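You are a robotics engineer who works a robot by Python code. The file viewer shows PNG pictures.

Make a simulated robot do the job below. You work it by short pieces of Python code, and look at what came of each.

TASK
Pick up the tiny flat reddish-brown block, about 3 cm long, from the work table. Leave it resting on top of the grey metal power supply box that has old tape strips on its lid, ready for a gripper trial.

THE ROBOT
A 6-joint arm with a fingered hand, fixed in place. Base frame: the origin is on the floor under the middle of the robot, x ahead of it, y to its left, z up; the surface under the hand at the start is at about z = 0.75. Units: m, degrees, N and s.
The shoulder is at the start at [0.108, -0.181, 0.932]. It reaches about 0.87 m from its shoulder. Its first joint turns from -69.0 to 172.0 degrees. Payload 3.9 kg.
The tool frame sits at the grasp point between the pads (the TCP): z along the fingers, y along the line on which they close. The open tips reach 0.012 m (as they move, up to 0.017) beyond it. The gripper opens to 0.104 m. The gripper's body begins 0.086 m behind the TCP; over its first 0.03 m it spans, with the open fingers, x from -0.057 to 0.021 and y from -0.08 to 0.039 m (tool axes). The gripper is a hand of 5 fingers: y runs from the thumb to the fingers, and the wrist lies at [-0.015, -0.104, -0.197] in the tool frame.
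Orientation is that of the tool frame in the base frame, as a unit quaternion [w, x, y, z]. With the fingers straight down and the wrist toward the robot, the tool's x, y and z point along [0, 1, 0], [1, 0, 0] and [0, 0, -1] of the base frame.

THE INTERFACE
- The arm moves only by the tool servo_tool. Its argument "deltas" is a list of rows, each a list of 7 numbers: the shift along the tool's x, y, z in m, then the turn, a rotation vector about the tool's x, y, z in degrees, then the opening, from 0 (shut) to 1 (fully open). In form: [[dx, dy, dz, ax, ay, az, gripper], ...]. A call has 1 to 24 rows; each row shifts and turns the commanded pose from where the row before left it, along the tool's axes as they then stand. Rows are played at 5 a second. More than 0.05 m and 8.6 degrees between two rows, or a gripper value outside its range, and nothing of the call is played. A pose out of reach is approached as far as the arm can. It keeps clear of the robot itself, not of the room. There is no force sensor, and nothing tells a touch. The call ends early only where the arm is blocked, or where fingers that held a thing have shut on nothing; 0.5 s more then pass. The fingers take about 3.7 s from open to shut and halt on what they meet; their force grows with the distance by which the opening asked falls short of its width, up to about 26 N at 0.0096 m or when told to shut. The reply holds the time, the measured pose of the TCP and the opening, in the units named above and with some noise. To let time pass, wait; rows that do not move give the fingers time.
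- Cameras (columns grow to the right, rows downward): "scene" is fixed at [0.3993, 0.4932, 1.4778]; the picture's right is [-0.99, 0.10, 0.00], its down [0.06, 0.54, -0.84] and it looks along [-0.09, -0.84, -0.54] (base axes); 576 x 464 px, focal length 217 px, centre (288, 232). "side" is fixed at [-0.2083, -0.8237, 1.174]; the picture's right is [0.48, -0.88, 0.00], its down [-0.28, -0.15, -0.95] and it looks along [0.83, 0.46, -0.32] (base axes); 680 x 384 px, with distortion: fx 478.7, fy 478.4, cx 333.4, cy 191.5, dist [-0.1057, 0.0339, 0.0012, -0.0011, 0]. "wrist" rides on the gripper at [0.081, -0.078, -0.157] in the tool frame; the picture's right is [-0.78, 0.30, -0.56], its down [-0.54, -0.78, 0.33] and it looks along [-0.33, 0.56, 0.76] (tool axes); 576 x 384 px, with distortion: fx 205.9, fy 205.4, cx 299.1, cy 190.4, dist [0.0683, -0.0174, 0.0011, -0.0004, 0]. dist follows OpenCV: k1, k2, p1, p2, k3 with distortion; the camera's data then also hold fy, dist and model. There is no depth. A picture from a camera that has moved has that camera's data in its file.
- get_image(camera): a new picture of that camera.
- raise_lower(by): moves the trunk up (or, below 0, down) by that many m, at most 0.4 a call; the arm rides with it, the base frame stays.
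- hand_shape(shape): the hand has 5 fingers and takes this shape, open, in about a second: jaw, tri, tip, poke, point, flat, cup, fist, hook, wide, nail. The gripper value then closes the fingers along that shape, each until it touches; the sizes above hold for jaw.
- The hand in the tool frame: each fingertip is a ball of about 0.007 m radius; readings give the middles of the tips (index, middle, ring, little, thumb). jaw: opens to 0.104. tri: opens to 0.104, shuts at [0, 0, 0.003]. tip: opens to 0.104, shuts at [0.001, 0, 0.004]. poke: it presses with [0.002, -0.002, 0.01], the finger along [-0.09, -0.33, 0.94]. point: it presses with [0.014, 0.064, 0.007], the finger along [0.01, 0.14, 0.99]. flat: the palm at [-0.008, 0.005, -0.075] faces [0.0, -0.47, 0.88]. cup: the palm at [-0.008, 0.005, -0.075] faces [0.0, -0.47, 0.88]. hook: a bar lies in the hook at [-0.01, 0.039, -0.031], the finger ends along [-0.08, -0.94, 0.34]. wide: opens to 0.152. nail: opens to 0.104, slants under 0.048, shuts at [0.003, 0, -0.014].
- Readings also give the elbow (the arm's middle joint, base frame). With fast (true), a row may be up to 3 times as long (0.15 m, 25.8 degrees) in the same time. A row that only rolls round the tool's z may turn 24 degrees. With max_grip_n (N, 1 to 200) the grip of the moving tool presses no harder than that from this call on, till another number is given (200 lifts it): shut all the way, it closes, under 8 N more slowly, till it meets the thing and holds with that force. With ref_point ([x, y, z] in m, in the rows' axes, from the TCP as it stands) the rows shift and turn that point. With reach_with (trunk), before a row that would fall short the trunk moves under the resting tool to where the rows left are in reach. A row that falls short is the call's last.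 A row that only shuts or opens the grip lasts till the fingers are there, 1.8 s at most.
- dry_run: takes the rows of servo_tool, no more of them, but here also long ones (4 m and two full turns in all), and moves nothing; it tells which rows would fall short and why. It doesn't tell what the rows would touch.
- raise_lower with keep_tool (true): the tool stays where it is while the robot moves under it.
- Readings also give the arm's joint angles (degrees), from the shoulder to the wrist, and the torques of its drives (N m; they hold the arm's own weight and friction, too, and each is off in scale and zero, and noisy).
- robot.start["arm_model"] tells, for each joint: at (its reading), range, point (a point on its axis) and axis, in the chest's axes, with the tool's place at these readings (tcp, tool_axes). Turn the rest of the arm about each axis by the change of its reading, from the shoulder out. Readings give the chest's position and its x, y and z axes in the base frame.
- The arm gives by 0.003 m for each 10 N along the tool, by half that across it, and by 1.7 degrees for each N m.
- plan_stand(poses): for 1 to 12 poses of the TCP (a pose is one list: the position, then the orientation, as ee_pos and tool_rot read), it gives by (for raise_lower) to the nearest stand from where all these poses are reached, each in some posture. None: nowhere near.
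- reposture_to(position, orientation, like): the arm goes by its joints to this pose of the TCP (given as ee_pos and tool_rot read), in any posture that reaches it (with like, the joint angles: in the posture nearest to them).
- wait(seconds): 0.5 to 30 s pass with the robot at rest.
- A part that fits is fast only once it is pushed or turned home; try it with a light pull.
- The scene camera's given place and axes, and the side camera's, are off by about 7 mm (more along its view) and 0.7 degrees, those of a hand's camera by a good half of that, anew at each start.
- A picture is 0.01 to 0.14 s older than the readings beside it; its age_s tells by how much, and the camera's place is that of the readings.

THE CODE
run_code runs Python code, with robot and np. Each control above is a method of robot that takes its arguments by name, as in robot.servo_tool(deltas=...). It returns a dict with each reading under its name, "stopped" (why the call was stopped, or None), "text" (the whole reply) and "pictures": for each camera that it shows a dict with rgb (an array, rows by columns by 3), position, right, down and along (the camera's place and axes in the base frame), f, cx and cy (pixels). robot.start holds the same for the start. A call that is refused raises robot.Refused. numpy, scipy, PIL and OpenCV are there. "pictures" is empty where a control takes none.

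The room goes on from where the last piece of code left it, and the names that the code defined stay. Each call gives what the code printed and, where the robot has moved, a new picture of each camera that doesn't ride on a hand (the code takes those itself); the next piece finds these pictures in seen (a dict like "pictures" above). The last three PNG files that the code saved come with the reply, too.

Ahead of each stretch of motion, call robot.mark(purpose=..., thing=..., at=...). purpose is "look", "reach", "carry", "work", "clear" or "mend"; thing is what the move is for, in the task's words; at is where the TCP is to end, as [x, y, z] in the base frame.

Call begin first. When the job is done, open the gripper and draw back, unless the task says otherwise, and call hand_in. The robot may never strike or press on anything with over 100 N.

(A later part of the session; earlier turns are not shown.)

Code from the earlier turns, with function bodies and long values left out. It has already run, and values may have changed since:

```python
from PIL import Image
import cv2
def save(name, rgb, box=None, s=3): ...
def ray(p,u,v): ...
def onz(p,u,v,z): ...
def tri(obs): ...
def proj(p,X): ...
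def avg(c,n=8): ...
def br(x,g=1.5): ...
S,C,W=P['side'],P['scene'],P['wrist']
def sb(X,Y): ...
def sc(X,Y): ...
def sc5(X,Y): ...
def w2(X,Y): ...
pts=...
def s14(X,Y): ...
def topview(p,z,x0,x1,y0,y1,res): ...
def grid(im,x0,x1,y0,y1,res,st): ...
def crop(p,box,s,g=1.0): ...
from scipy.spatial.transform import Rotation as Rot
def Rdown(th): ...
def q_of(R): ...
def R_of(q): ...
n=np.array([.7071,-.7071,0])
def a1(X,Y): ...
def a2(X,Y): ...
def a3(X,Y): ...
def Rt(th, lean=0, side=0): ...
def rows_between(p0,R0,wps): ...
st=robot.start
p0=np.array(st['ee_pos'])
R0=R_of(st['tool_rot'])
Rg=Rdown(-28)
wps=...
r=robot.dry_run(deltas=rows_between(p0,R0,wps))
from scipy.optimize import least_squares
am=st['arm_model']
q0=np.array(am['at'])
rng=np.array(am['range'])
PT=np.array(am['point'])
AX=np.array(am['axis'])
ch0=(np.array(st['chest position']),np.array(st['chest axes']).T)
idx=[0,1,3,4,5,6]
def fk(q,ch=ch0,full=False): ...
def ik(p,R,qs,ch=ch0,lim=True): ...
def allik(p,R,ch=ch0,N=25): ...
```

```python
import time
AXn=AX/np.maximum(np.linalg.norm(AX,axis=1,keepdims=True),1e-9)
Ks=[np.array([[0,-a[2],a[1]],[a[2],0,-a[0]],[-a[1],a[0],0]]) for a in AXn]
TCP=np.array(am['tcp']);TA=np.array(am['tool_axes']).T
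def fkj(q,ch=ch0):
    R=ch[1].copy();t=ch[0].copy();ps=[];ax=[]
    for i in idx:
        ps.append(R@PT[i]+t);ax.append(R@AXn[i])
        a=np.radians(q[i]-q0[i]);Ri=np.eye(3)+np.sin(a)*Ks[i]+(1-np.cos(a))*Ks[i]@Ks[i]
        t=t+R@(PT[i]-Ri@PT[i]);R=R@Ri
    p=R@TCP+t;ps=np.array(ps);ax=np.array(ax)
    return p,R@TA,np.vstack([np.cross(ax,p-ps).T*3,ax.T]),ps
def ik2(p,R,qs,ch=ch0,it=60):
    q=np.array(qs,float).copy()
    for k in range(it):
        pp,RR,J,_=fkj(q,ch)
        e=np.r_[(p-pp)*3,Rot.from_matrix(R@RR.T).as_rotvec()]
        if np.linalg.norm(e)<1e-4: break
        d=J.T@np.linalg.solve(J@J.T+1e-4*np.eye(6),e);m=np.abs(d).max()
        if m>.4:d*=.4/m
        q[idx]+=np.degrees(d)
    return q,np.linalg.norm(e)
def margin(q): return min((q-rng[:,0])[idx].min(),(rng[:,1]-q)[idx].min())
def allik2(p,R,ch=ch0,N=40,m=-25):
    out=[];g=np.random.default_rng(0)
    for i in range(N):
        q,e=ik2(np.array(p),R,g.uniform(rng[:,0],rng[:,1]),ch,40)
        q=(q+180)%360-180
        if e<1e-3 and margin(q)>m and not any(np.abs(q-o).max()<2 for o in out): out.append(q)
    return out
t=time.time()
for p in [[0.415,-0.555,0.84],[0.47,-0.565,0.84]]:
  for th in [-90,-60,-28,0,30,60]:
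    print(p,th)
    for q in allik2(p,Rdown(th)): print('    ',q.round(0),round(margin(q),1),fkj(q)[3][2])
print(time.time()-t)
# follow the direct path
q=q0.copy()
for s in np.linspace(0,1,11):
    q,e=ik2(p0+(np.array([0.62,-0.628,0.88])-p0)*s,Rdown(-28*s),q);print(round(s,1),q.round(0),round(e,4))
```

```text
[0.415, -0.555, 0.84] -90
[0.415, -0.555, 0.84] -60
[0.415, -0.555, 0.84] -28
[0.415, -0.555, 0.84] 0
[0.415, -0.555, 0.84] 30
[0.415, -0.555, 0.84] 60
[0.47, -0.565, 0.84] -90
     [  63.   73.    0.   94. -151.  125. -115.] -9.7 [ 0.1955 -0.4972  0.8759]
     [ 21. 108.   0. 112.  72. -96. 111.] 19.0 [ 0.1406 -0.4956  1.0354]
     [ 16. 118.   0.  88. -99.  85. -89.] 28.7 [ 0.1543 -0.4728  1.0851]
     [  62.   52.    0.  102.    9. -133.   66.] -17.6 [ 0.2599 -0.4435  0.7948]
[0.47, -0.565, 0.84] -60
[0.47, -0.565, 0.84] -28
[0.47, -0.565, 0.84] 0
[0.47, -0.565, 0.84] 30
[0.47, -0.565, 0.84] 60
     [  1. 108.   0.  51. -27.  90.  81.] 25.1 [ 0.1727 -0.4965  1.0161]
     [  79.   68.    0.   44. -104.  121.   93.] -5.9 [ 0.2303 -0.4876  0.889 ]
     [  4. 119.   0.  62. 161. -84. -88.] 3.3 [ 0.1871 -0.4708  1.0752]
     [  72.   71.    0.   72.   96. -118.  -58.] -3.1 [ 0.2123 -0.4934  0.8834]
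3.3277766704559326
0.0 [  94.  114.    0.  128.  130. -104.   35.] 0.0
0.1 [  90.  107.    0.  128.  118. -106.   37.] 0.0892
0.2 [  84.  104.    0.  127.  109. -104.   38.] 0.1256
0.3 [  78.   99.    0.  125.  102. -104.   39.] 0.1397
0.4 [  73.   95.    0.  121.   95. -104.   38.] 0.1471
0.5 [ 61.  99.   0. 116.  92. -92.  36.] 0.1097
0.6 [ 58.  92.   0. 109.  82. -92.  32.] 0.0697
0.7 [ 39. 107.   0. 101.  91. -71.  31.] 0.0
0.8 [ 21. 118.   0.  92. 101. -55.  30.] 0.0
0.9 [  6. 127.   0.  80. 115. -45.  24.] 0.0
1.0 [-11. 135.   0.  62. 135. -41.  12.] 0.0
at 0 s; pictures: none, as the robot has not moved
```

```python
def info(q,ch=ch0):
    p,R,J,ps=fkj(q,ch)
    return 'p %s z %s yaw %.0f det %.3f smin %.3f q %s'%(p.round(3),R[:,2].round(2),np.degrees(np.arctan2(R[1,1],R[0,1])),np.linalg.det(J),np.linalg.svd(J)[1][-1],q.round(0))
pre=np.array([0.605,-0.615,0.87])
qp,e=ik2(pre,Rg,[-11,135,0,62,135,-41,12])
for s in np.linspace(0,1,13): print(info(q0+(qp-q0)*s))
q=qp
for z in [.85,.8,.75]:
    q,e=ik2(np.array([.62,-.628,z]),Rg,q);print(info(q))
for p in [[0.415,-0.555,0.84],[0.43,-0.555,0.84],[0.45,-0.56,0.84]]:
  for th in [-80,-90,-100,-110,-120,-130]:
    q,e=ik2(np.array(p),Rdown(th),[21,108,0,112,72,-96,111]);print(round(e,3),info(q))
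```

```text
p [ 0.265 -0.367  1.053] z [ 0. -0. -1.] yaw 0 det 0.127 smin 0.091 q [  92.  118.    0.  128.  131. -101.   33.]
p [ 0.296 -0.373  1.058] z [-0.02  0.07 -1.  ] yaw -1 det 0.163 smin 0.108 q [ 84. 119.   0. 123. 130. -96.  32.]
p [ 0.329 -0.382  1.059] z [-0.03  0.14 -0.99] yaw -2 det 0.201 smin 0.125 q [ 76. 120.   0. 119. 129. -91.  32.]
p [ 0.364 -0.395  1.056] z [-0.03  0.19 -0.98] yaw -5 det 0.240 smin 0.140 q [ 68. 121.   0. 114. 128. -86.  31.]
p [ 0.399 -0.411  1.049] z [-0.03  0.23 -0.97] yaw -7 det 0.277 smin 0.152 q [ 60. 122.   0. 110. 127. -80.  30.]
p [ 0.433 -0.43   1.037] z [-0.02  0.25 -0.97] yaw -10 det 0.312 smin 0.161 q [ 52. 123.   0. 105. 126. -75.  29.]
p [ 0.466 -0.452  1.021] z [-0.01  0.26 -0.97] yaw -14 det 0.342 smin 0.166 q [ 44. 124.   0. 101. 125. -70.  28.]
p [ 0.497 -0.476  1.002] z [-0.    0.25 -0.97] yaw -17 det 0.364 smin 0.167 q [ 36. 125.   0.  96. 125. -65.  28.]
p [ 0.525 -0.503  0.979] z [ 0.01  0.23 -0.97] yaw -20 det 0.379 smin 0.164 q [ 28. 126.   0.  92. 124. -60.  27.]
p [ 0.55  -0.531  0.954] z [ 0.01  0.19 -0.98] yaw -23 det 0.383 smin 0.157 q [ 20. 127.   0.  87. 123. -55.  26.]
p [ 0.571 -0.559  0.927] z [ 0.01  0.14 -0.99] yaw -25 det 0.376 smin 0.147 q [ 12. 128.   0.  83. 122. -50.  25.]
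p [ 0.59  -0.587  0.899] z [ 0.01  0.07 -1.  ] yaw -27 det 0.358 smin 0.134 q [  4. 129.   0.  79. 121. -45.  24.]
p [ 0.605 -0.615  0.87 ] z [ 0.  0. -1.] yaw -28 det 0.330 smin 0.120 q [ -4. 130.   0.  74. 120. -40.  24.]
p [ 0.62  -0.628  0.85 ] z [-0.  0. -1.] yaw -28 det 0.306 smin 0.105 q [-12. 133.   0.  66. 131. -37.  16.]
p [ 0.62  -0.628  0.8  ] z [ 0.  0. -1.] yaw -28 det 0.242 smin 0.091 q [-15. 130.   0.  70. 125. -31.  21.]
p [ 0.62  -0.628  0.75 ] z [ 0.  0. -1.] yaw -28 det 0.182 smin 0.073 q [-20. 129.   0.  72. 120. -24.  26.]
0.334 p [ 0.418 -0.465  0.835] z [-0.09  0.15 -0.98] yaw -86 det 0.059 smin 0.042 q [  38.   95.    0.  128.   81. -117.  115.]
0.23 p [ 0.416 -0.489  0.829] z [-0.06  0.12 -0.99] yaw -97 det 0.095 smin 0.064 q [  32.  100.    0.  125.   81. -115.  125.]
0.124 p [ 0.413 -0.524  0.833] z [-0.03  0.07 -1.  ] yaw -103 det -0.027 smin 0.020 q [  49.   69.    0.  119.   48. -144.  108.]
0.0 p [ 0.415 -0.555  0.84 ] z [-0.  0. -1.] yaw -110 det 0.109 smin 0.068 q [  31.   97.    0.  117.   71. -120.  127.]
0.0 p [ 0.415 -0.555  0.84 ] z [-0.  0. -1.] yaw -120 det 0.234 smin 0.136 q [  22.  111.    0.  113.   85. -111.  139.]
0.0 p [ 0.415 -0.555  0.84 ] z [ 0.  0. -1.] yaw -130 det 0.333 smin 0.184 q [  15.  119.    0.  109.   95. -106.  147.]
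0.23 p [ 0.436 -0.486  0.826] z [-0.06  0.12 -0.99] yaw -86 det 0.117 smin 0.074 q [  31.  100.    0.  125.   78. -108.  115.]
0.132 p [ 0.429 -0.51   0.833] z [-0.06  0.1  -0.99] yaw -93 det -0.054 smin 0.037 q [  54.   62.    0.  118.   38. -144.   91.]
0.0 p [ 0.43  -0.555  0.84 ] z [ 0.  0. -1.] yaw -100 det 0.093 smin 0.057 q [  33.   93.    0.  117.   65. -118.  116.]
0.0 p [ 0.43  -0.555  0.84 ] z [ 0.  0. -1.] yaw -110 det 0.228 smin 0.130 q [  22.  109.    0.  114.   80. -108.  130.]
0.0 p [ 0.43  -0.555  0.84 ] z [-0.  0. -1.] yaw -120 det 0.330 smin 0.180 q [  16.  118.    0.  110.   90. -103.  139.]
0.0 p [ 0.43  -0.555  0.84 ] z [ 0.  0. -1.] yaw -130 det 0.418 smin 0.219 q [  10.  124.    0.  105.   99. -100.  146.]
0.115 p [ 0.453 -0.524  0.834] z [-0.06  0.07 -1.  ] yaw -82 det -0.094 smin 0.057 q [  55.   61.    0.  114.   33. -136.   77.]
0.0 p [ 0.45 -0.56  0.84] z [-0.  0. -1.] yaw -90 det 0.113 smin 0.064 q [  32.   94.    0.  116.   62. -111.  107.]
0.0 p [ 0.45 -0.56  0.84] z [ 0.  0. -1.] yaw -100 det 0.249 smin 0.135 q [  22.  109.    0.  113.   76. -102.  121.]
0.0 p [ 0.45 -0.56  0.84] z [ 0.  0. -1.] yaw -110 det 0.350 smin 0.185 q [ 15. 118.   0. 110.  86. -98. 130.]
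0.0 p [ 0.45 -0.56  0.84] z [-0.  0. -1.] yaw -120 det 0.438 smin 0.223 q [  9. 125.   0. 105.  95. -95. 137.]
0.0 p [ 0.45 -0.56  0.84] z [ 0.  0. -1.] yaw -130 det 0.516 smin 0.249 q [  4. 130.   0. 100. 103. -94. 143.]
at 0 s; pictures: none, as the robot has not moved
```

```python
def ease(N):
    s=np.arange(1,N+1)/N;return 0.35*s+0.65*(3*s**2-2*s**3)
def orth(R): return Rot.from_matrix(R).as_matrix()
pre=np.array([0.607,-0.617,0.85])
qp,e=ik2(pre,Rg,qp)
off=p0-fkj(q0)[0]
app=[]
for s in ease(17):
    p,R,_,_=fkj(q0+(qp-q0)*s);app.append((p+off*(1-s),orth(R),0.25))
rows=np.array(rows_between(p0,R0,app));print(np.linalg.norm(rows[:,:3],axis=1).max(),np.linalg.norm(rows[:,3:6],axis=1).max())
r=robot.dry_run(deltas=rows.tolist());print(r['text'])
rest=[([.62,-.628,.75],Rg,.25),([.615,-.625,.86],Rg,.25),([.57,-.605,.89],Rdown(-58),.25),([.51,-.58,.89],Rdown(-88),.25),([.43,-.555,.875],Rdown(-120),.25),([.43,-.555,.835],Rdown(-120),.25),([.43,-.555,.95],Rdown(-120),.25)]
r=robot.dry_run(deltas=rows_between(p0,R0,app+rest));print(r['text'])
```

```text
0.04206396926666565 3.1285602074225807
every row is in reach
fingertips at the last pose, as now bent (base frame): [[0.661, -0.637, 0.85], [0.654, -0.653, 0.849], [0.646, -0.668, 0.853], [0.637, -0.68, 0.872], [0.555, -0.588, 0.851]]
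every row is in reach
fingertips at the last pose, as now bent (base frame): [[0.406, -0.607, 0.949], [0.391, -0.599, 0.948], [0.376, -0.591, 0.952], [0.364, -0.581, 0.971], [0.459, -0.502, 0.95]]
at 0 s; pictures: scene, side
```

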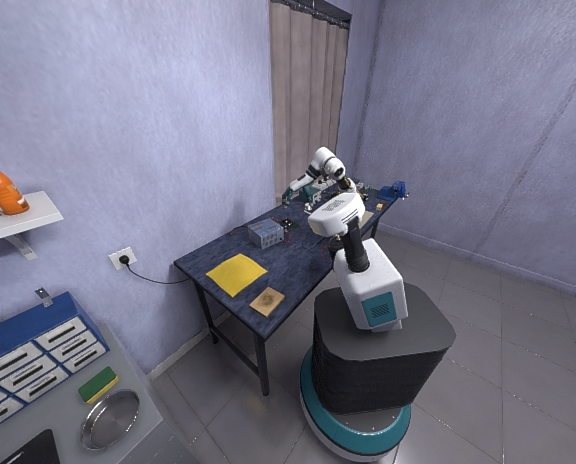

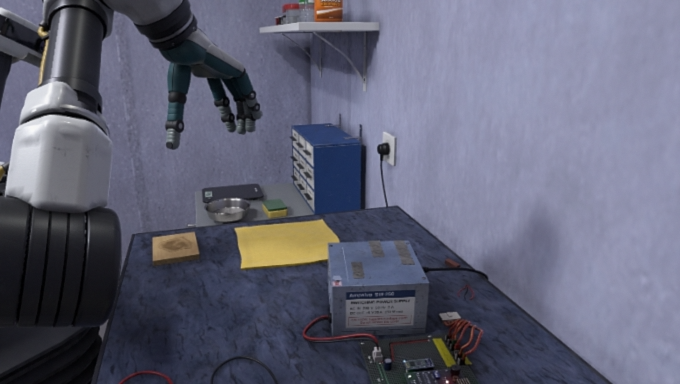

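```python
THING='tiny flat reddish-brown block'
robot.mark(purpose='reach',thing=THING,at=[0.62,-0.628,0.755])
r=robot.hand_shape(shape='nail');print(r['text'])
app=[(p,R,0.24) for p,R,g in app]
r=robot.servo_tool(deltas=rows_between(p0,R0,app));print(r['text'])
cmd=[app[-1][0],app[-1][1]];r1=r
W1=avg('wrist');S1=avg('side')
save('a.png',W1['rgb'],None,2)
u,v=proj(W1,[.62,-.628,.755])[0];print(u,v)
b1=(int(u)-50,int(v)-40,int(u)+50,int(v)+40);print(b1)
save('b.png',br(W1['rgb']),b1,12)
save('c.png',br(S1['rgb'],1.3),(360,120,540,310),6)
```

```text
time_s: 0.9
ee_pos: [0.2649, -0.3707, 1.0512]
tool_rot: [0.0, 0.707, 0.707, -0.001]
finger_gap: 0.1029
shape: nail
fingertips: [[0.0002, 0.0581, 0.0025], [-0.0091, -0.0044, -0.0426], [-0.0256, -0.0075, -0.0508], [-0.0369, -0.009, -0.0563], [0.0007, -0.0591, 0.0021]]
joint angles: [92.0, 118.2, 0.0, 127.8, 130.9, -100.6, 33.3]
joint torques: [-2.01, 4.27, -0.12, -4.06, -1.0, 0.62, 0.02]
elbow: [-0.0288, -0.4737, 1.0138]
trunk travel left (down, up): [-0.07, 0.387]
chest position: [0.0727, -0.0036, 0.9459]
chest axes: [[0.9254, 0.0013, -0.379], [0.0, 1.0, 0.0036], [0.379, -0.0034, 0.9254]]
time_s: 5.5
ee_pos: [0.6071, -0.6147, 0.8531]
tool_rot: [0.0, 0.857, 0.516, 0.003]
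finger_gap: 0.0252
shape: nail
fingertips: [[0.0028, 0.0196, -0.0143], [-0.0087, -0.0042, -0.0464], [-0.0249, -0.0071, -0.0564], [-0.037, -0.0079, -0.0613], [0.0019, -0.0216, -0.0155]]
joint angles: [-3.0, 128.5, 0.0, 77.0, 115.5, -38.3, 27.3]
joint torques: [11.67, 14.05, 0.04, -5.54, -0.86, 0.62, -0.03]
elbow: [0.2225, -0.442, 1.1062]
joints allow a turn about the tool's z of: [70.0, -10.0]
trunk travel left (down, up): [-0.07, 0.387]
chest position: [0.0736, -0.0033, 0.9457]
chest axes: [[0.9247, 0.0016, -0.3807], [0.0, 1.0, 0.0041], [0.3807, -0.0038, 0.9247]]
263.8824840113663 234.51092133067326
(213, 194, 313, 274)
at 6 s; pictures: scene, side, a.png, b.png, c.png
```

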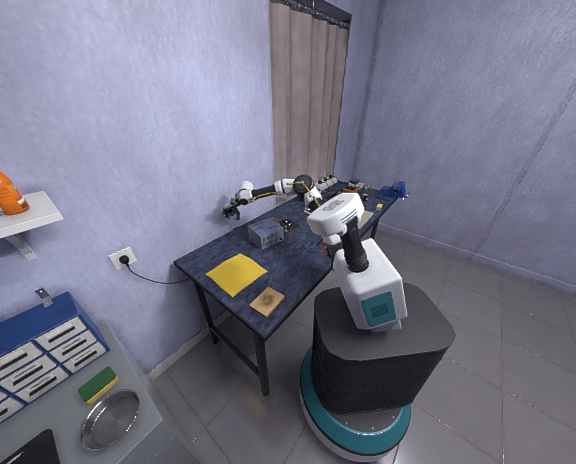

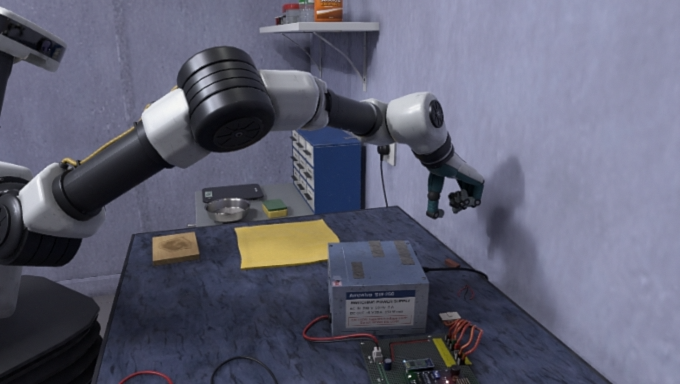

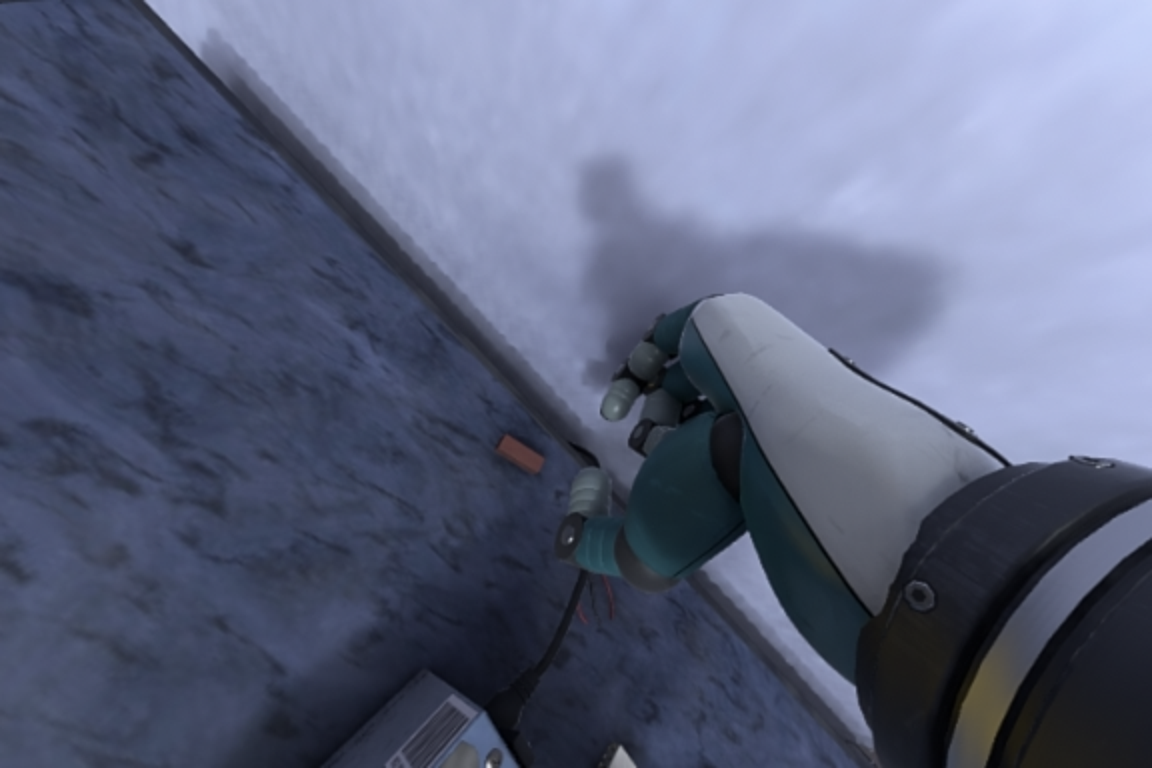

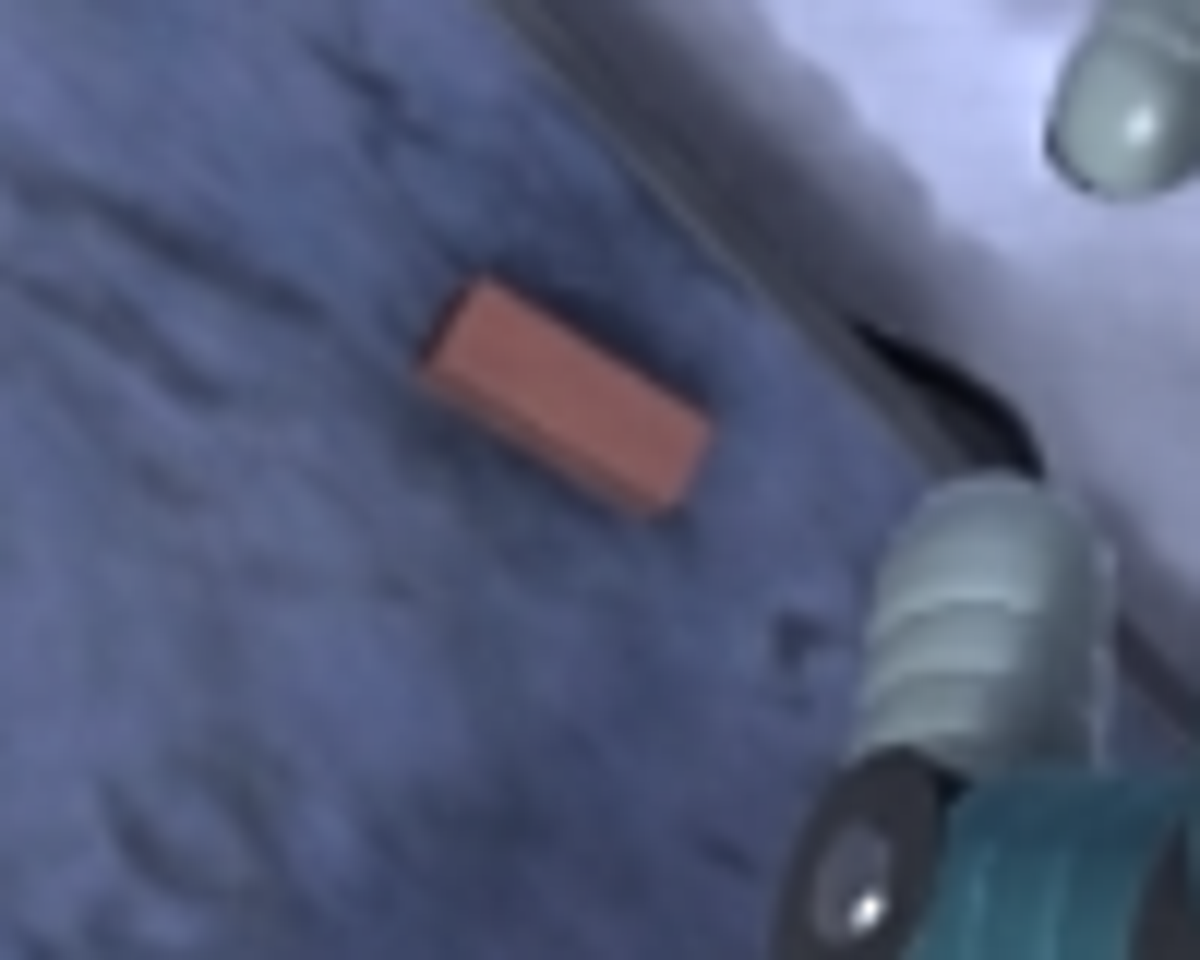

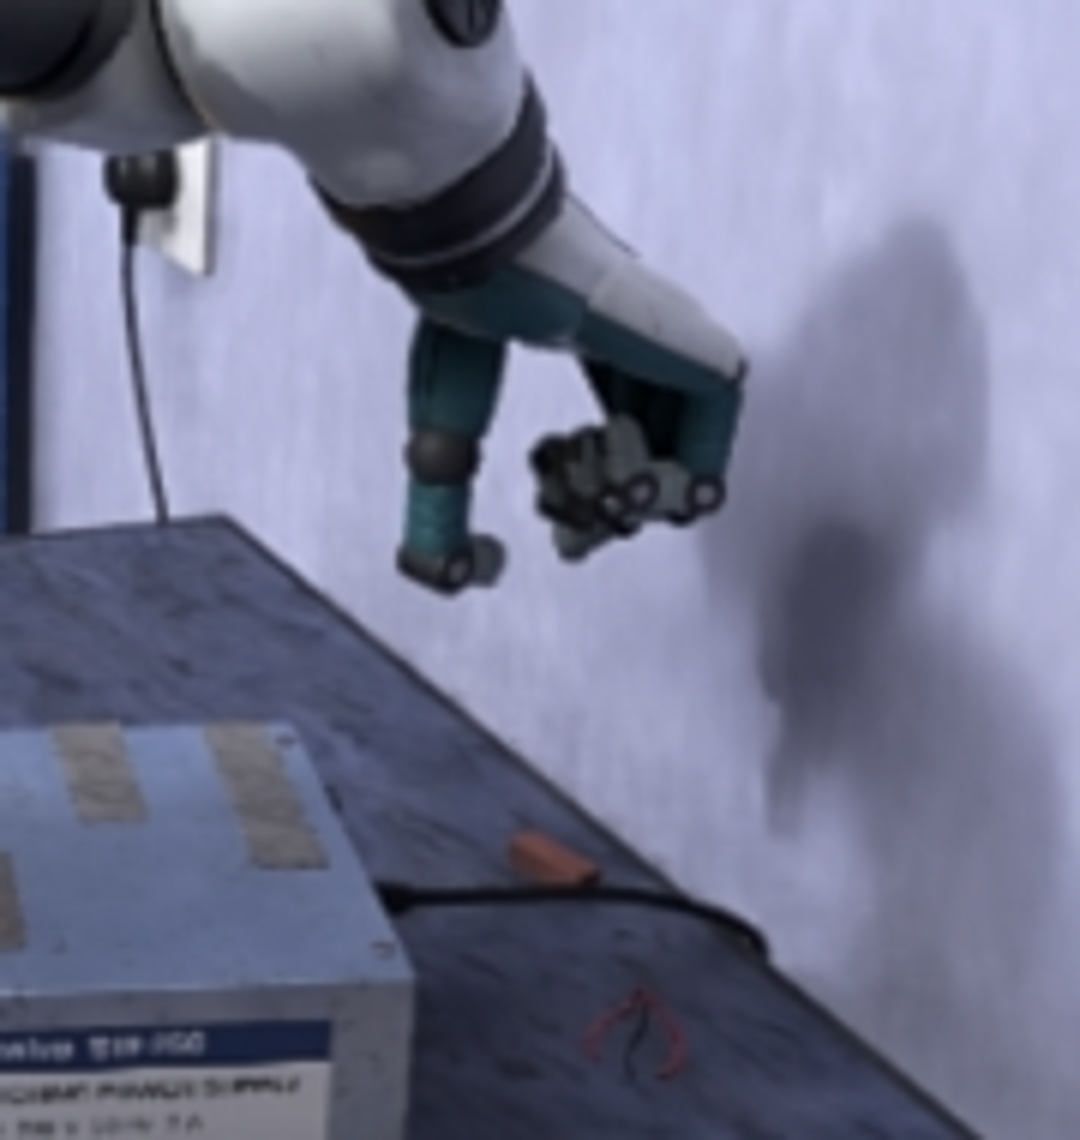

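```python
def wb(X,Y): return (W1,213+X/12,194+Y/12)
tops={'t1':[wb(432,362),s14(352,212)],'t2':[wb(483,274),s14(400,186)],'t3':[wb(717,422),s14(560,275)],'t4':[wb(672,508),s14(512,298)]}
for k,v in tops.items(): print(k,*tri(v),onz(*v[0],.757))
print(onz(*wb(415,372),.75),onz(*wb(645,522),.75))
def meas(n=8):
    rs=[robot.get_image(camera='wrist') for i in range(n)]
    return rs
rs=meas(3);print(rs[0]['text'])
def tipsW(r): return np.array(r['ee_pos'])+np.array(r['fingertips'])@R_of(r['tool_rot']).T
def overlay(p,box,s,circ=[],g=1.4,lines=[]):
    im=np.array(crop(p,box,s,g))
    for X,rad in circ:
        uv=proj(p,X)[0];d=(np.array(X)-p['position'])@p['along']
        c=(int((uv[0]-box[0])*s),int((uv[1]-box[1])*s))
        cv2.circle(im,c,max(int(rad/d*p['f']*s),2),(0,255,0),1);cv2.circle(im,c,2,(255,255,0),-1)
    for L in lines:
        uv=((proj(p,np.array(L))-box[:2])*s).astype(np.int32);cv2.polylines(im,[uv],False,(0,255,255),1)
    return Image.fromarray(im)
T=tipsW(r1)
overlay(W1,(265,165,345,290),8,[(t,.007) for t in T]).save('a.png')
overlay(S1,(415,170,495,230),14,[(t,.007) for t in T]).save('b.png')
T0=tipsW(st)
im=Image.new('RGB',(1400,900))
im.paste(overlay(W,(250,160,350,310),6,[(t,.007) for t in T0]),(0,0));im.paste(overlay(S,(160,80,270,160),7,[(t,.007) for t in T0]),(610,0));im.save('c.png')
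```

```text
t1 [ 0.6344 -0.609   0.7505] [0.0005, 0.0005] [ 0.6332 -0.6069  0.757 ]
t2 [ 0.6437 -0.6138  0.7519] [0.0013, 0.0013] [ 0.6431 -0.6129  0.757 ]
t3 [ 0.6268 -0.6414  0.7524] [0.0015, 0.0015] [ 0.6267 -0.6406  0.757 ]
t4 [ 0.6177 -0.6365  0.7514] [0.0007, 0.0007] [ 0.6172 -0.6344  0.757 ]
[ 0.6336 -0.6077  0.75  ] [ 0.6168 -0.6344  0.75  ]
taken
at 6 s; pictures: a.png, b.png, c.png
```

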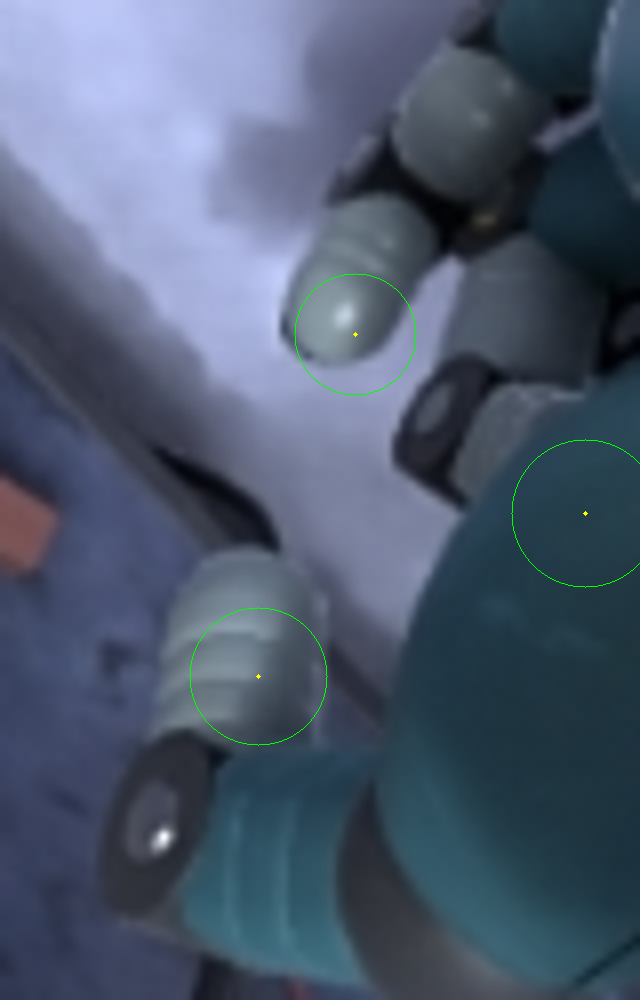

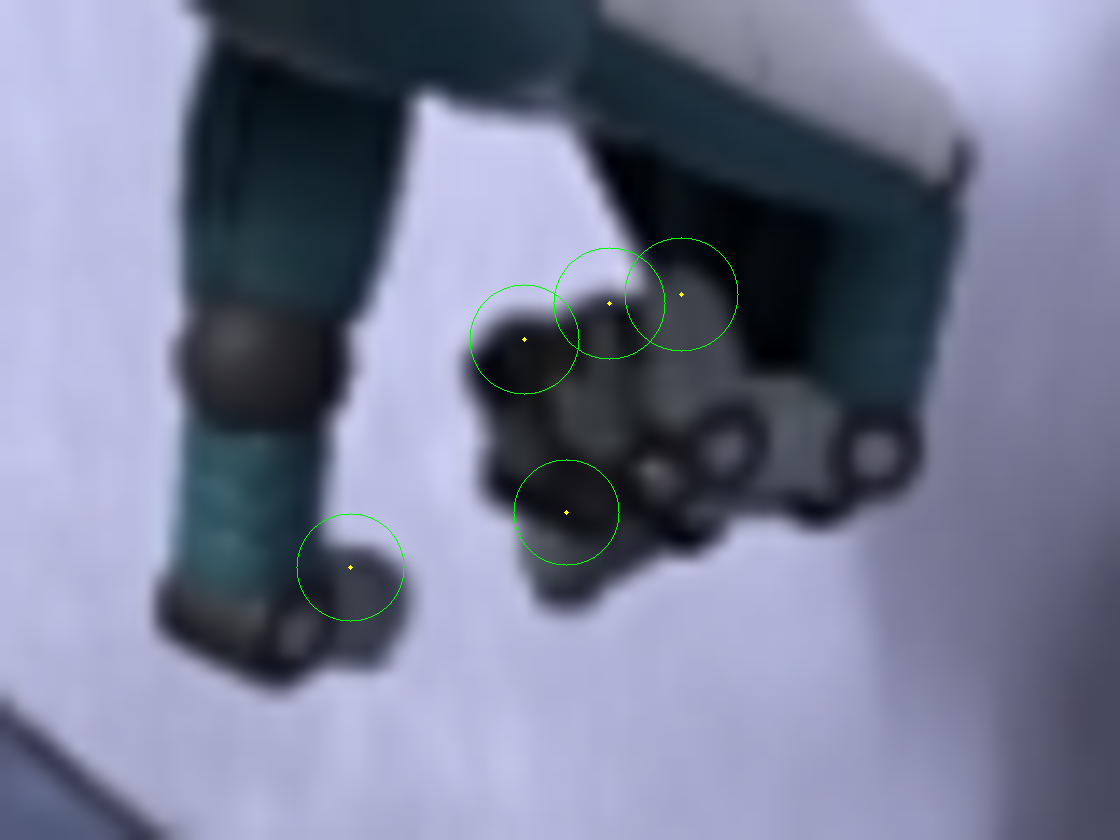

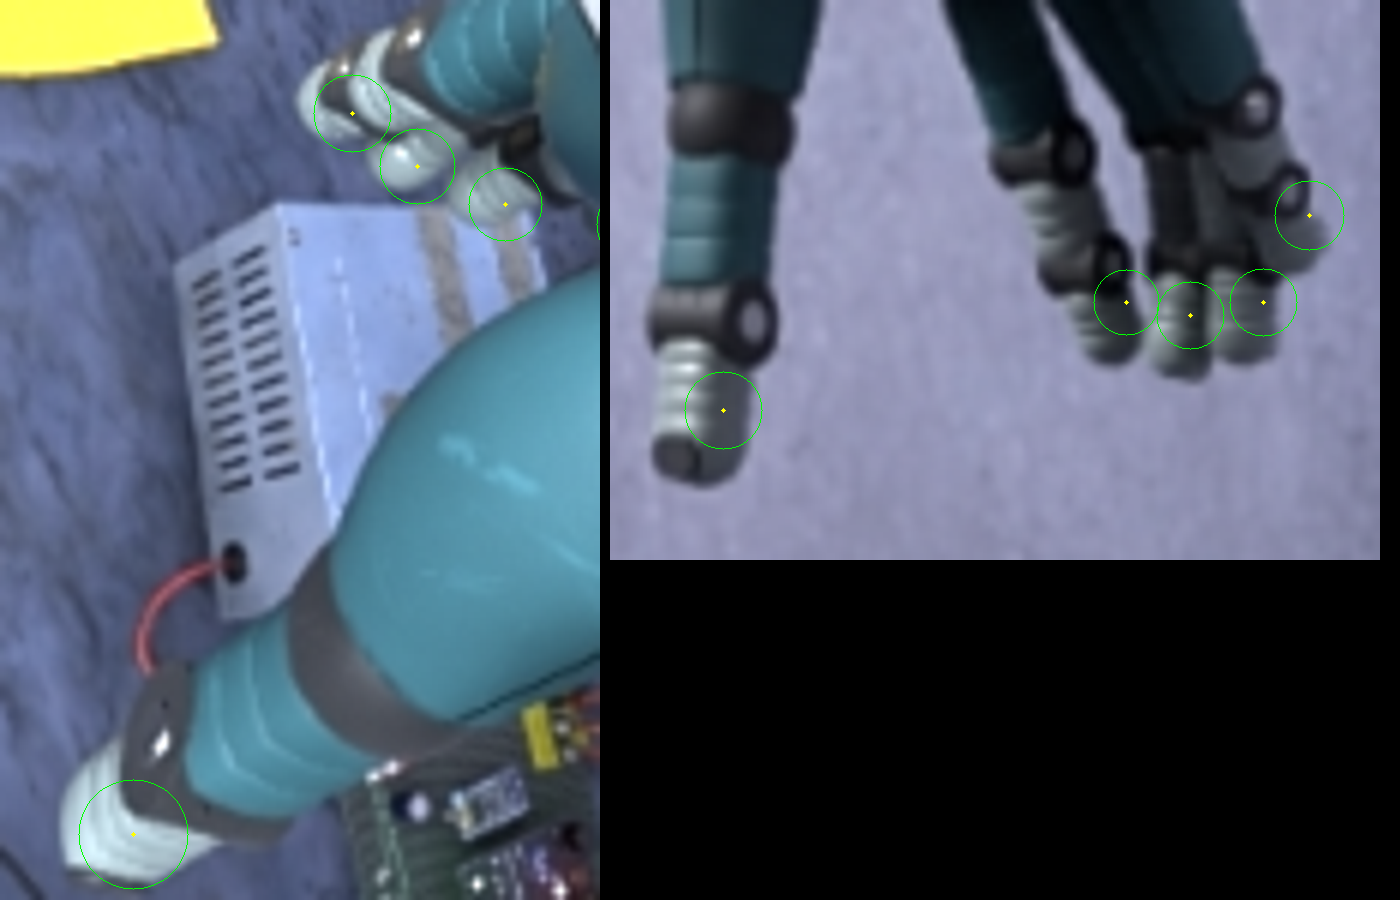

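```python
cs=np.array([(60,345),(200,345),(350,340),(500,336),(620,340),(720,355),(800,375),(870,402),(925,440),(940,480)],float)
tt=np.linspace(0,len(cs)-1,120);cs2=np.stack([np.interp(tt,range(len(cs)),cs[:,i]) for i in (0,1)],1)
Rg=Rdown(-30.4);B=np.array([0.6288,-0.626,0.75])
for X,Y in [(520,692),(545,665),(570,615),(585,572),(596,480)]:
    best=min((tri([(W1,X/2,Y/2),s14(a,b-42)]) for a,b in cs2),key=lambda t:t[1][0])
    print(best,'tool-rel',Rg.T@(best[0]-B))
print(tri([(W1,425/2,669/2),(S,280+513/4,200+162/4-3)]))
tgt=B-0.0024*Rg[:,0];tgt[2]=0.775
pm=np.array(r1['ee_pos']);Rm=R_of(r1['tool_rot'])
from scipy.spatial.transform import Slerp
def line(pa,Ra,pb,Rb,N,g):
    sl=Slerp([0,1],Rot.from_matrix([Ra,Rb]))
    return [(pa+(pb-pa)*s,sl(min(s,1)).as_matrix(),g) for s in ease(N)]
w=line(pm,Rm,tgt,Rg,5,0.24)
print(robot.dry_run(deltas=rows_between(pm,Rm,w+[(tgt-[0,0,.035],Rg,.24)]))['text'])
```

```text
(array([ 0.5122, -0.6037,  0.7905]), [0.0006, 0.0006]) tool-rel [-0.0398 -0.1118 -0.0405]
(array([ 0.5193, -0.6168,  0.7905]), [0.0002, 0.0002]) tool-rel [-0.0474 -0.0991 -0.0405]
(array([ 0.5368, -0.6338,  0.7875]), [0.0003, 0.0003]) tool-rel [-0.0532 -0.0754 -0.0375]
(array([ 0.5556, -0.6487,  0.7829]), [0.0001, 0.0001]) tool-rel [-0.0566 -0.0516 -0.0329]
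(array([ 0.6109, -0.6796,  0.7581]), [0.0, 0.0]) tool-rel [-0.0553  0.0117 -0.0081]
(array([ 0.5402, -0.5572,  0.8242]), [0.005, 0.005])
every row is in reach
fingertips at the last pose, as now bent (base frame): [[0.646, -0.637, 0.753], [0.62, -0.635, 0.787], [0.609, -0.647, 0.796], [0.602, -0.657, 0.802], [0.61, -0.617, 0.755]]
at 6 s; pictures: scene, side
```

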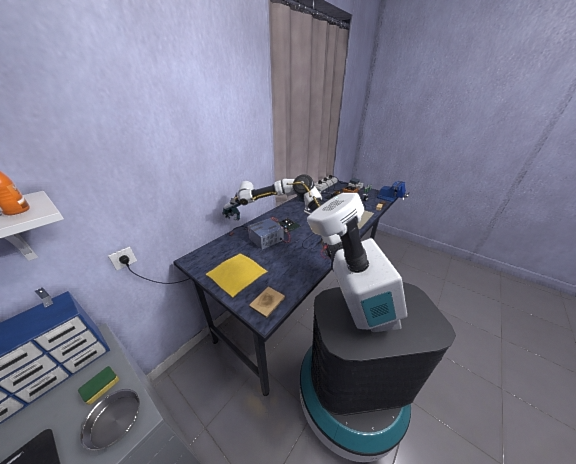

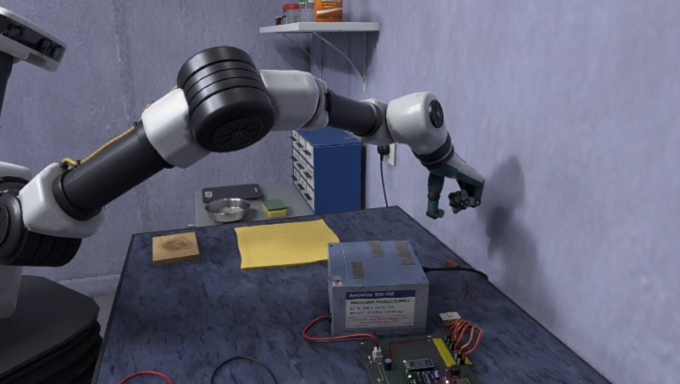

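```python
robot.mark(purpose='reach',thing=THING,at=[float(tgt[0]),float(tgt[1]),0.746])
tgt[2]=0.772
w=line(pm,Rm,tgt,Rg,5,0.24)
r2=robot.servo_tool(deltas=rows_between(pm,Rm,w));print(tgt,r2['text'])
W2=avg('wrist');S2=avg('side')
T=tipsW(r2)
save('a.png',br(W2['rgb'],1.3),None,2)
overlay(W2,(255,180,335,270),12,[(t,.007) for t in T[[0,4]]],g=1.7).save('b.png')
overlay(S2,(410,205,500,285),12,[(t,.007) for t in T[[0,4]]],g=1.7).save('c.png')
```

```text
[ 0.6276 -0.6281  0.772 ] time_s: 7.8
ee_pos: [0.6275, -0.6284, 0.772]
tool_rot: [0.0, 0.868, 0.496, -0.002]
finger_gap: 0.0252
shape: nail
fingertips: [[0.0028, 0.0196, -0.0143], [-0.0087, -0.0042, -0.0464], [-0.0249, -0.0071, -0.0564], [-0.037, -0.0079, -0.0613], [0.0019, -0.0216, -0.0155]]
joint angles: [-17.8, 130.2, 0.0, 72.5, 117.6, -27.6, 31.1]
joint torques: [13.59, 11.8, 0.04, -5.68, -0.85, 0.61, -0.01]
elbow: [0.266, -0.434, 1.0749]
joints allow a turn about the tool's z of: [60.0, 0.0]
trunk travel left (down, up): [-0.07, 0.387]
chest position: [0.0739, -0.0034, 0.9457]
chest axes: [[0.9246, 0.0016, -0.381], [0.0, 1.0, 0.0042], [0.381, -0.0039, 0.9246]]
at 8 s; pictures: scene, side, a.png, b.png, c.png
```

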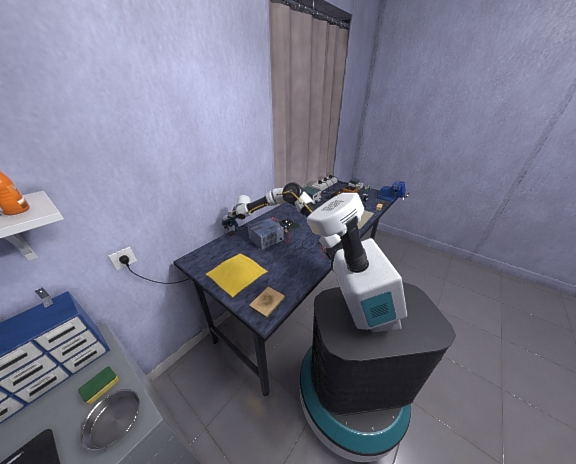

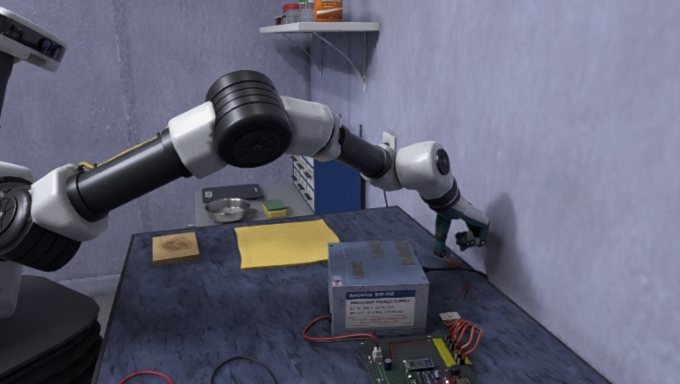

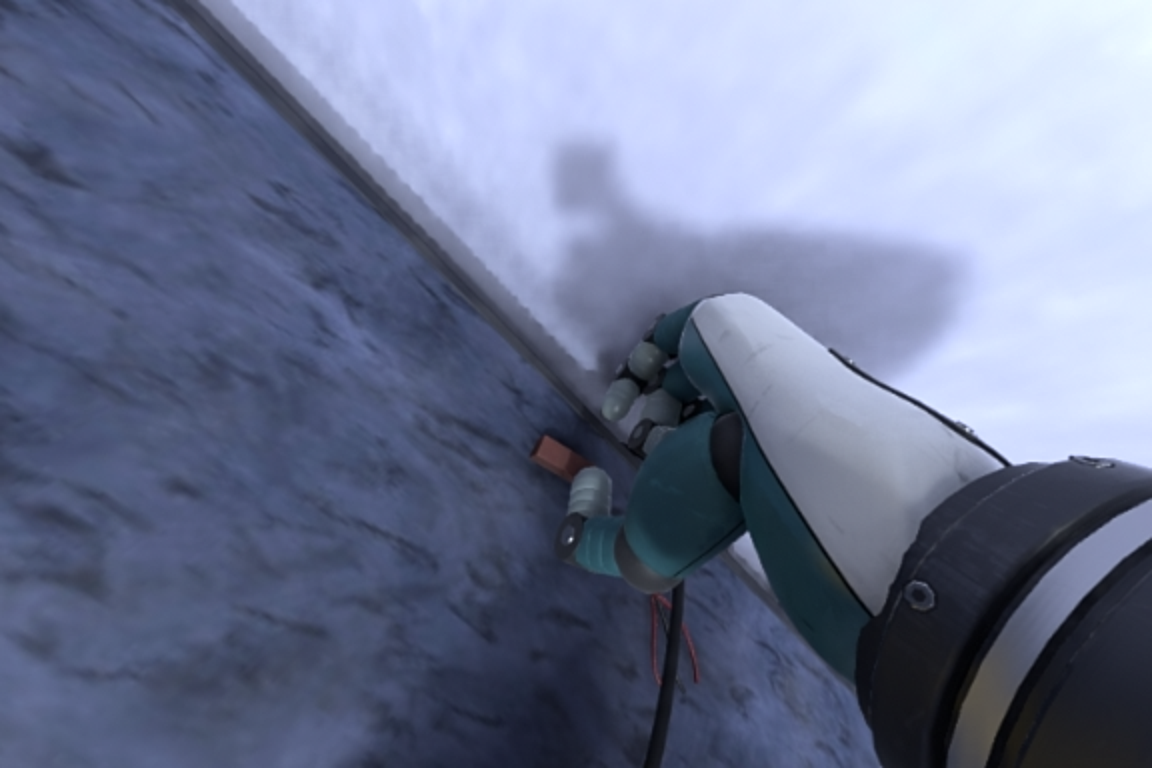

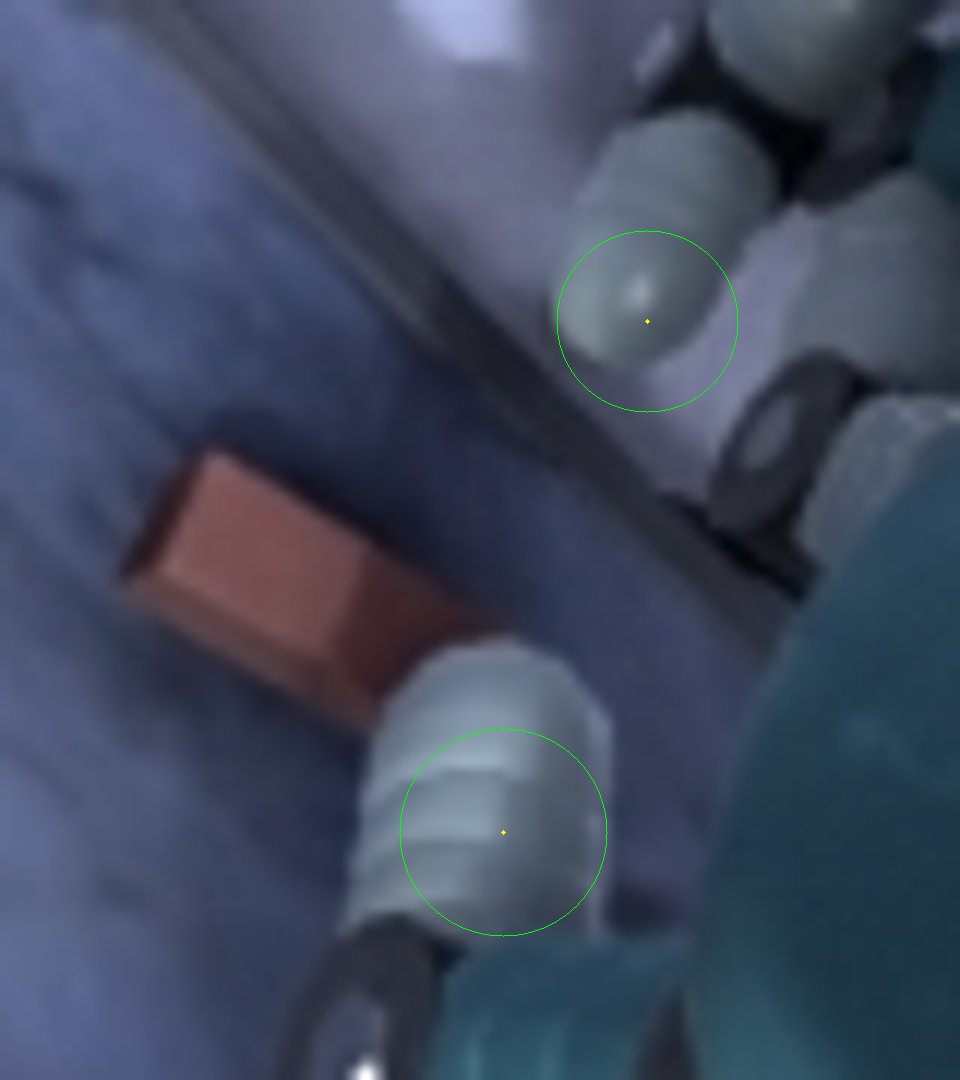

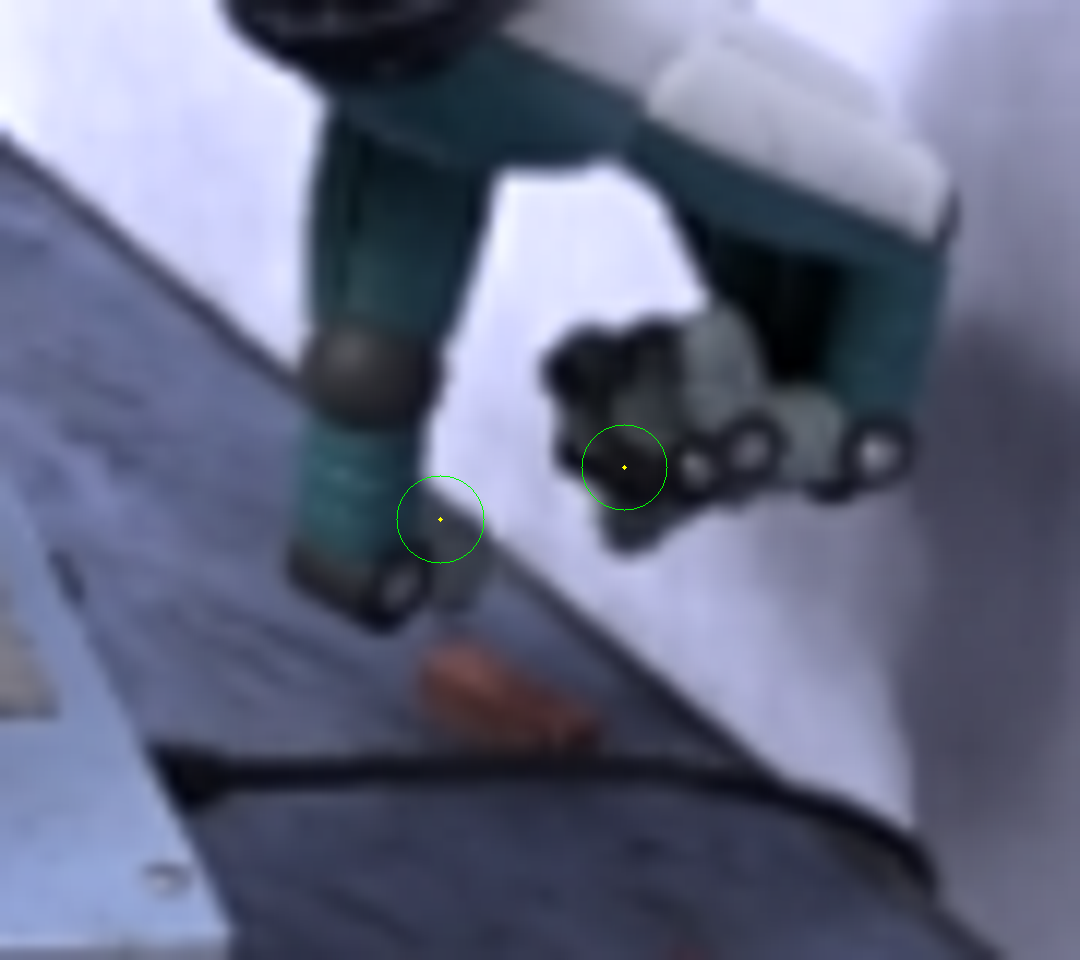

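```python
def wc(X,Y): return (W2,255+X/12,180+Y/12)
def s2(X,Y): return (S2,410+X/12,205+Y/12)
pm=np.array(r2['ee_pos']);Rm=R_of(r2['tool_rot'])
for a,b,c in [(wb(432,362),wc(160,565),s14(352,212)),(wb(483,274),wc(218,448),s14(400,186)),(wb(415,372),wc(122,583),s14(355,262))]:
    x,e=tri([a,b]);print('ww',x,e,Rm.T@(x-pm))
    x,e=tri([c,b]);print('ws',x,e,Rm.T@(x-pm))
for nm,a,b in [('idx ball',wc(630,292),s2(640,505)),('thumb ball',wc(490,750),s2(450,560))]:
    x,e=tri([a,b]);print(nm,x,e,Rm.T@(x-pm))
def hp(im):
    g=im.astype(np.float32).mean(2);g=np.log(g+5);return cv2.GaussianBlur(g,(0,0),1.2)-cv2.GaussianBlur(g,(0,0),6)
for reg in [(0.64,0.70,-0.57,-0.51),(0.56,0.64,-0.56,-0.48),(0.68,0.76,-0.5,-0.42)]:
  out=[]
  for z in np.arange(0.738,0.765,0.002):
    A=hp(topview(W1,z,*reg,.0007));Bm=hp(topview(W2,z,*reg,.0007))
    out.append((round(z,3),round(float(np.corrcoef(A.ravel(),Bm.ravel())[0,1]),3)))
  print([(float(a),b) for a,b in out])
```

```text
ww [ 0.6326 -0.6052  0.762 ] [0.0005, 0.0005] [ 0.0226 -0.0073  0.0099]
ws [ 0.6343 -0.6097  0.7511] [0.0014, 0.0014] [ 0.0197 -0.0036  0.0208]
ww [ 0.6412 -0.6099  0.7645] [0.0001, 0.0001] [0.023  0.0024 0.0074]
ws [ 0.643  -0.6144  0.7528] [0.0019, 0.0019] [0.02   0.0063 0.0191]
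ww [ 0.6334 -0.607   0.7521] [0.0002, 0.0002] [ 0.0215 -0.0057  0.0198]
ws [ 0.6345 -0.6104  0.7432] [0.0011, 0.0011] [ 0.0191 -0.003   0.0287]
idx ball [ 0.6496 -0.6389  0.7795] [0.001, 0.001] [ 0.0022  0.0244 -0.0076]
thumb ball [ 0.6149 -0.6183  0.7802] [0.0021, 0.0021] [ 0.0023 -0.016  -0.0081]
[(0.738, 0.939), (0.74, 0.945), (0.742, 0.948), (0.744, 0.953), (0.746, 0.957), (0.748, 0.961), (0.75, 0.965), (0.752, 0.968), (0.754, 0.969), (0.756, 0.97), (0.758, 0.968), (0.76, 0.966), (0.762, 0.961), (0.764, 0.955)]
[(0.738, 0.388), (0.74, 0.41), (0.742, 0.425), (0.744, 0.429), (0.746, 0.424), (0.748, 0.41), (0.75, 0.388), (0.752, 0.356), (0.754, 0.321), (0.756, 0.282), (0.758, 0.242), (0.76, 0.203), (0.762, 0.167), (0.764, 0.134)]
[(0.738, 0.096), (0.74, 0.109), (0.742, 0.12), (0.744, 0.126), (0.746, 0.132), (0.748, 0.139), (0.75, 0.142), (0.752, 0.139), (0.754, 0.127), (0.756, 0.109), (0.758, 0.094), (0.76, 0.086), (0.762, 0.074), (0.764, 0.056)]
at 8 s; pictures: none, as the robot has not moved
```

```python
gp=pm+Rg@np.array([0.0015,-0.003,0]);gp[2]=0.7435
robot.mark(purpose='reach',thing=THING,at=gp.tolist())
w=[(np.r_[(pm+(gp-pm)*a)[:2],z],Rm,0.24) for a,z in [(.6,.763),(1,.754),(1,.7475),(1,.7435)]]
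r3=robot.servo_tool(deltas=rows_between(pm,Rm,w));print(gp,r3['text'])
def look(r,wbox=(260,180,340,270),sbox=(410,215,500,295),n=6):
    Wx=avg('wrist',n);Sx=avg('side',n)
    overlay(Wx,wbox,12,[],g=1.8).save('b.png')
    overlay(Sx,sbox,12,[],g=1.8).save('c.png')
    return Wx,Sx
W3,S3=look(r3)
```

```text
[ 0.6257 -0.6256  0.7435] time_s: 8.8
ee_pos: [0.6257, -0.6267, 0.7429]
tool_rot: [0.0, 0.868, 0.496, -0.002]
finger_gap: 0.0254
shape: nail
fingertips: [[0.0028, 0.0196, -0.0143], [-0.0087, -0.0042, -0.0464], [-0.0249, -0.0071, -0.0564], [-0.037, -0.0079, -0.0613], [0.0019, -0.0216, -0.0155]]
joint angles: [-20.0, 128.7, 0.0, 74.9, 111.4, -24.2, 36.8]
joint torques: [14.05, 10.94, -0.14, -5.23, -0.82, 0.47, 0.05]
elbow: [0.27, -0.4381, 1.0651]
joints allow a turn about the tool's z of: [0.0, 0.0]
trunk travel left (down, up): [-0.07, 0.387]
chest position: [0.074, -0.0034, 0.9456]
chest axes: [[0.9245, 0.0016, -0.3812], [0.0, 1.0, 0.0042], [0.3812, -0.0039, 0.9245]]
at 9 s; pictures: scene, side, b.png, c.png
```

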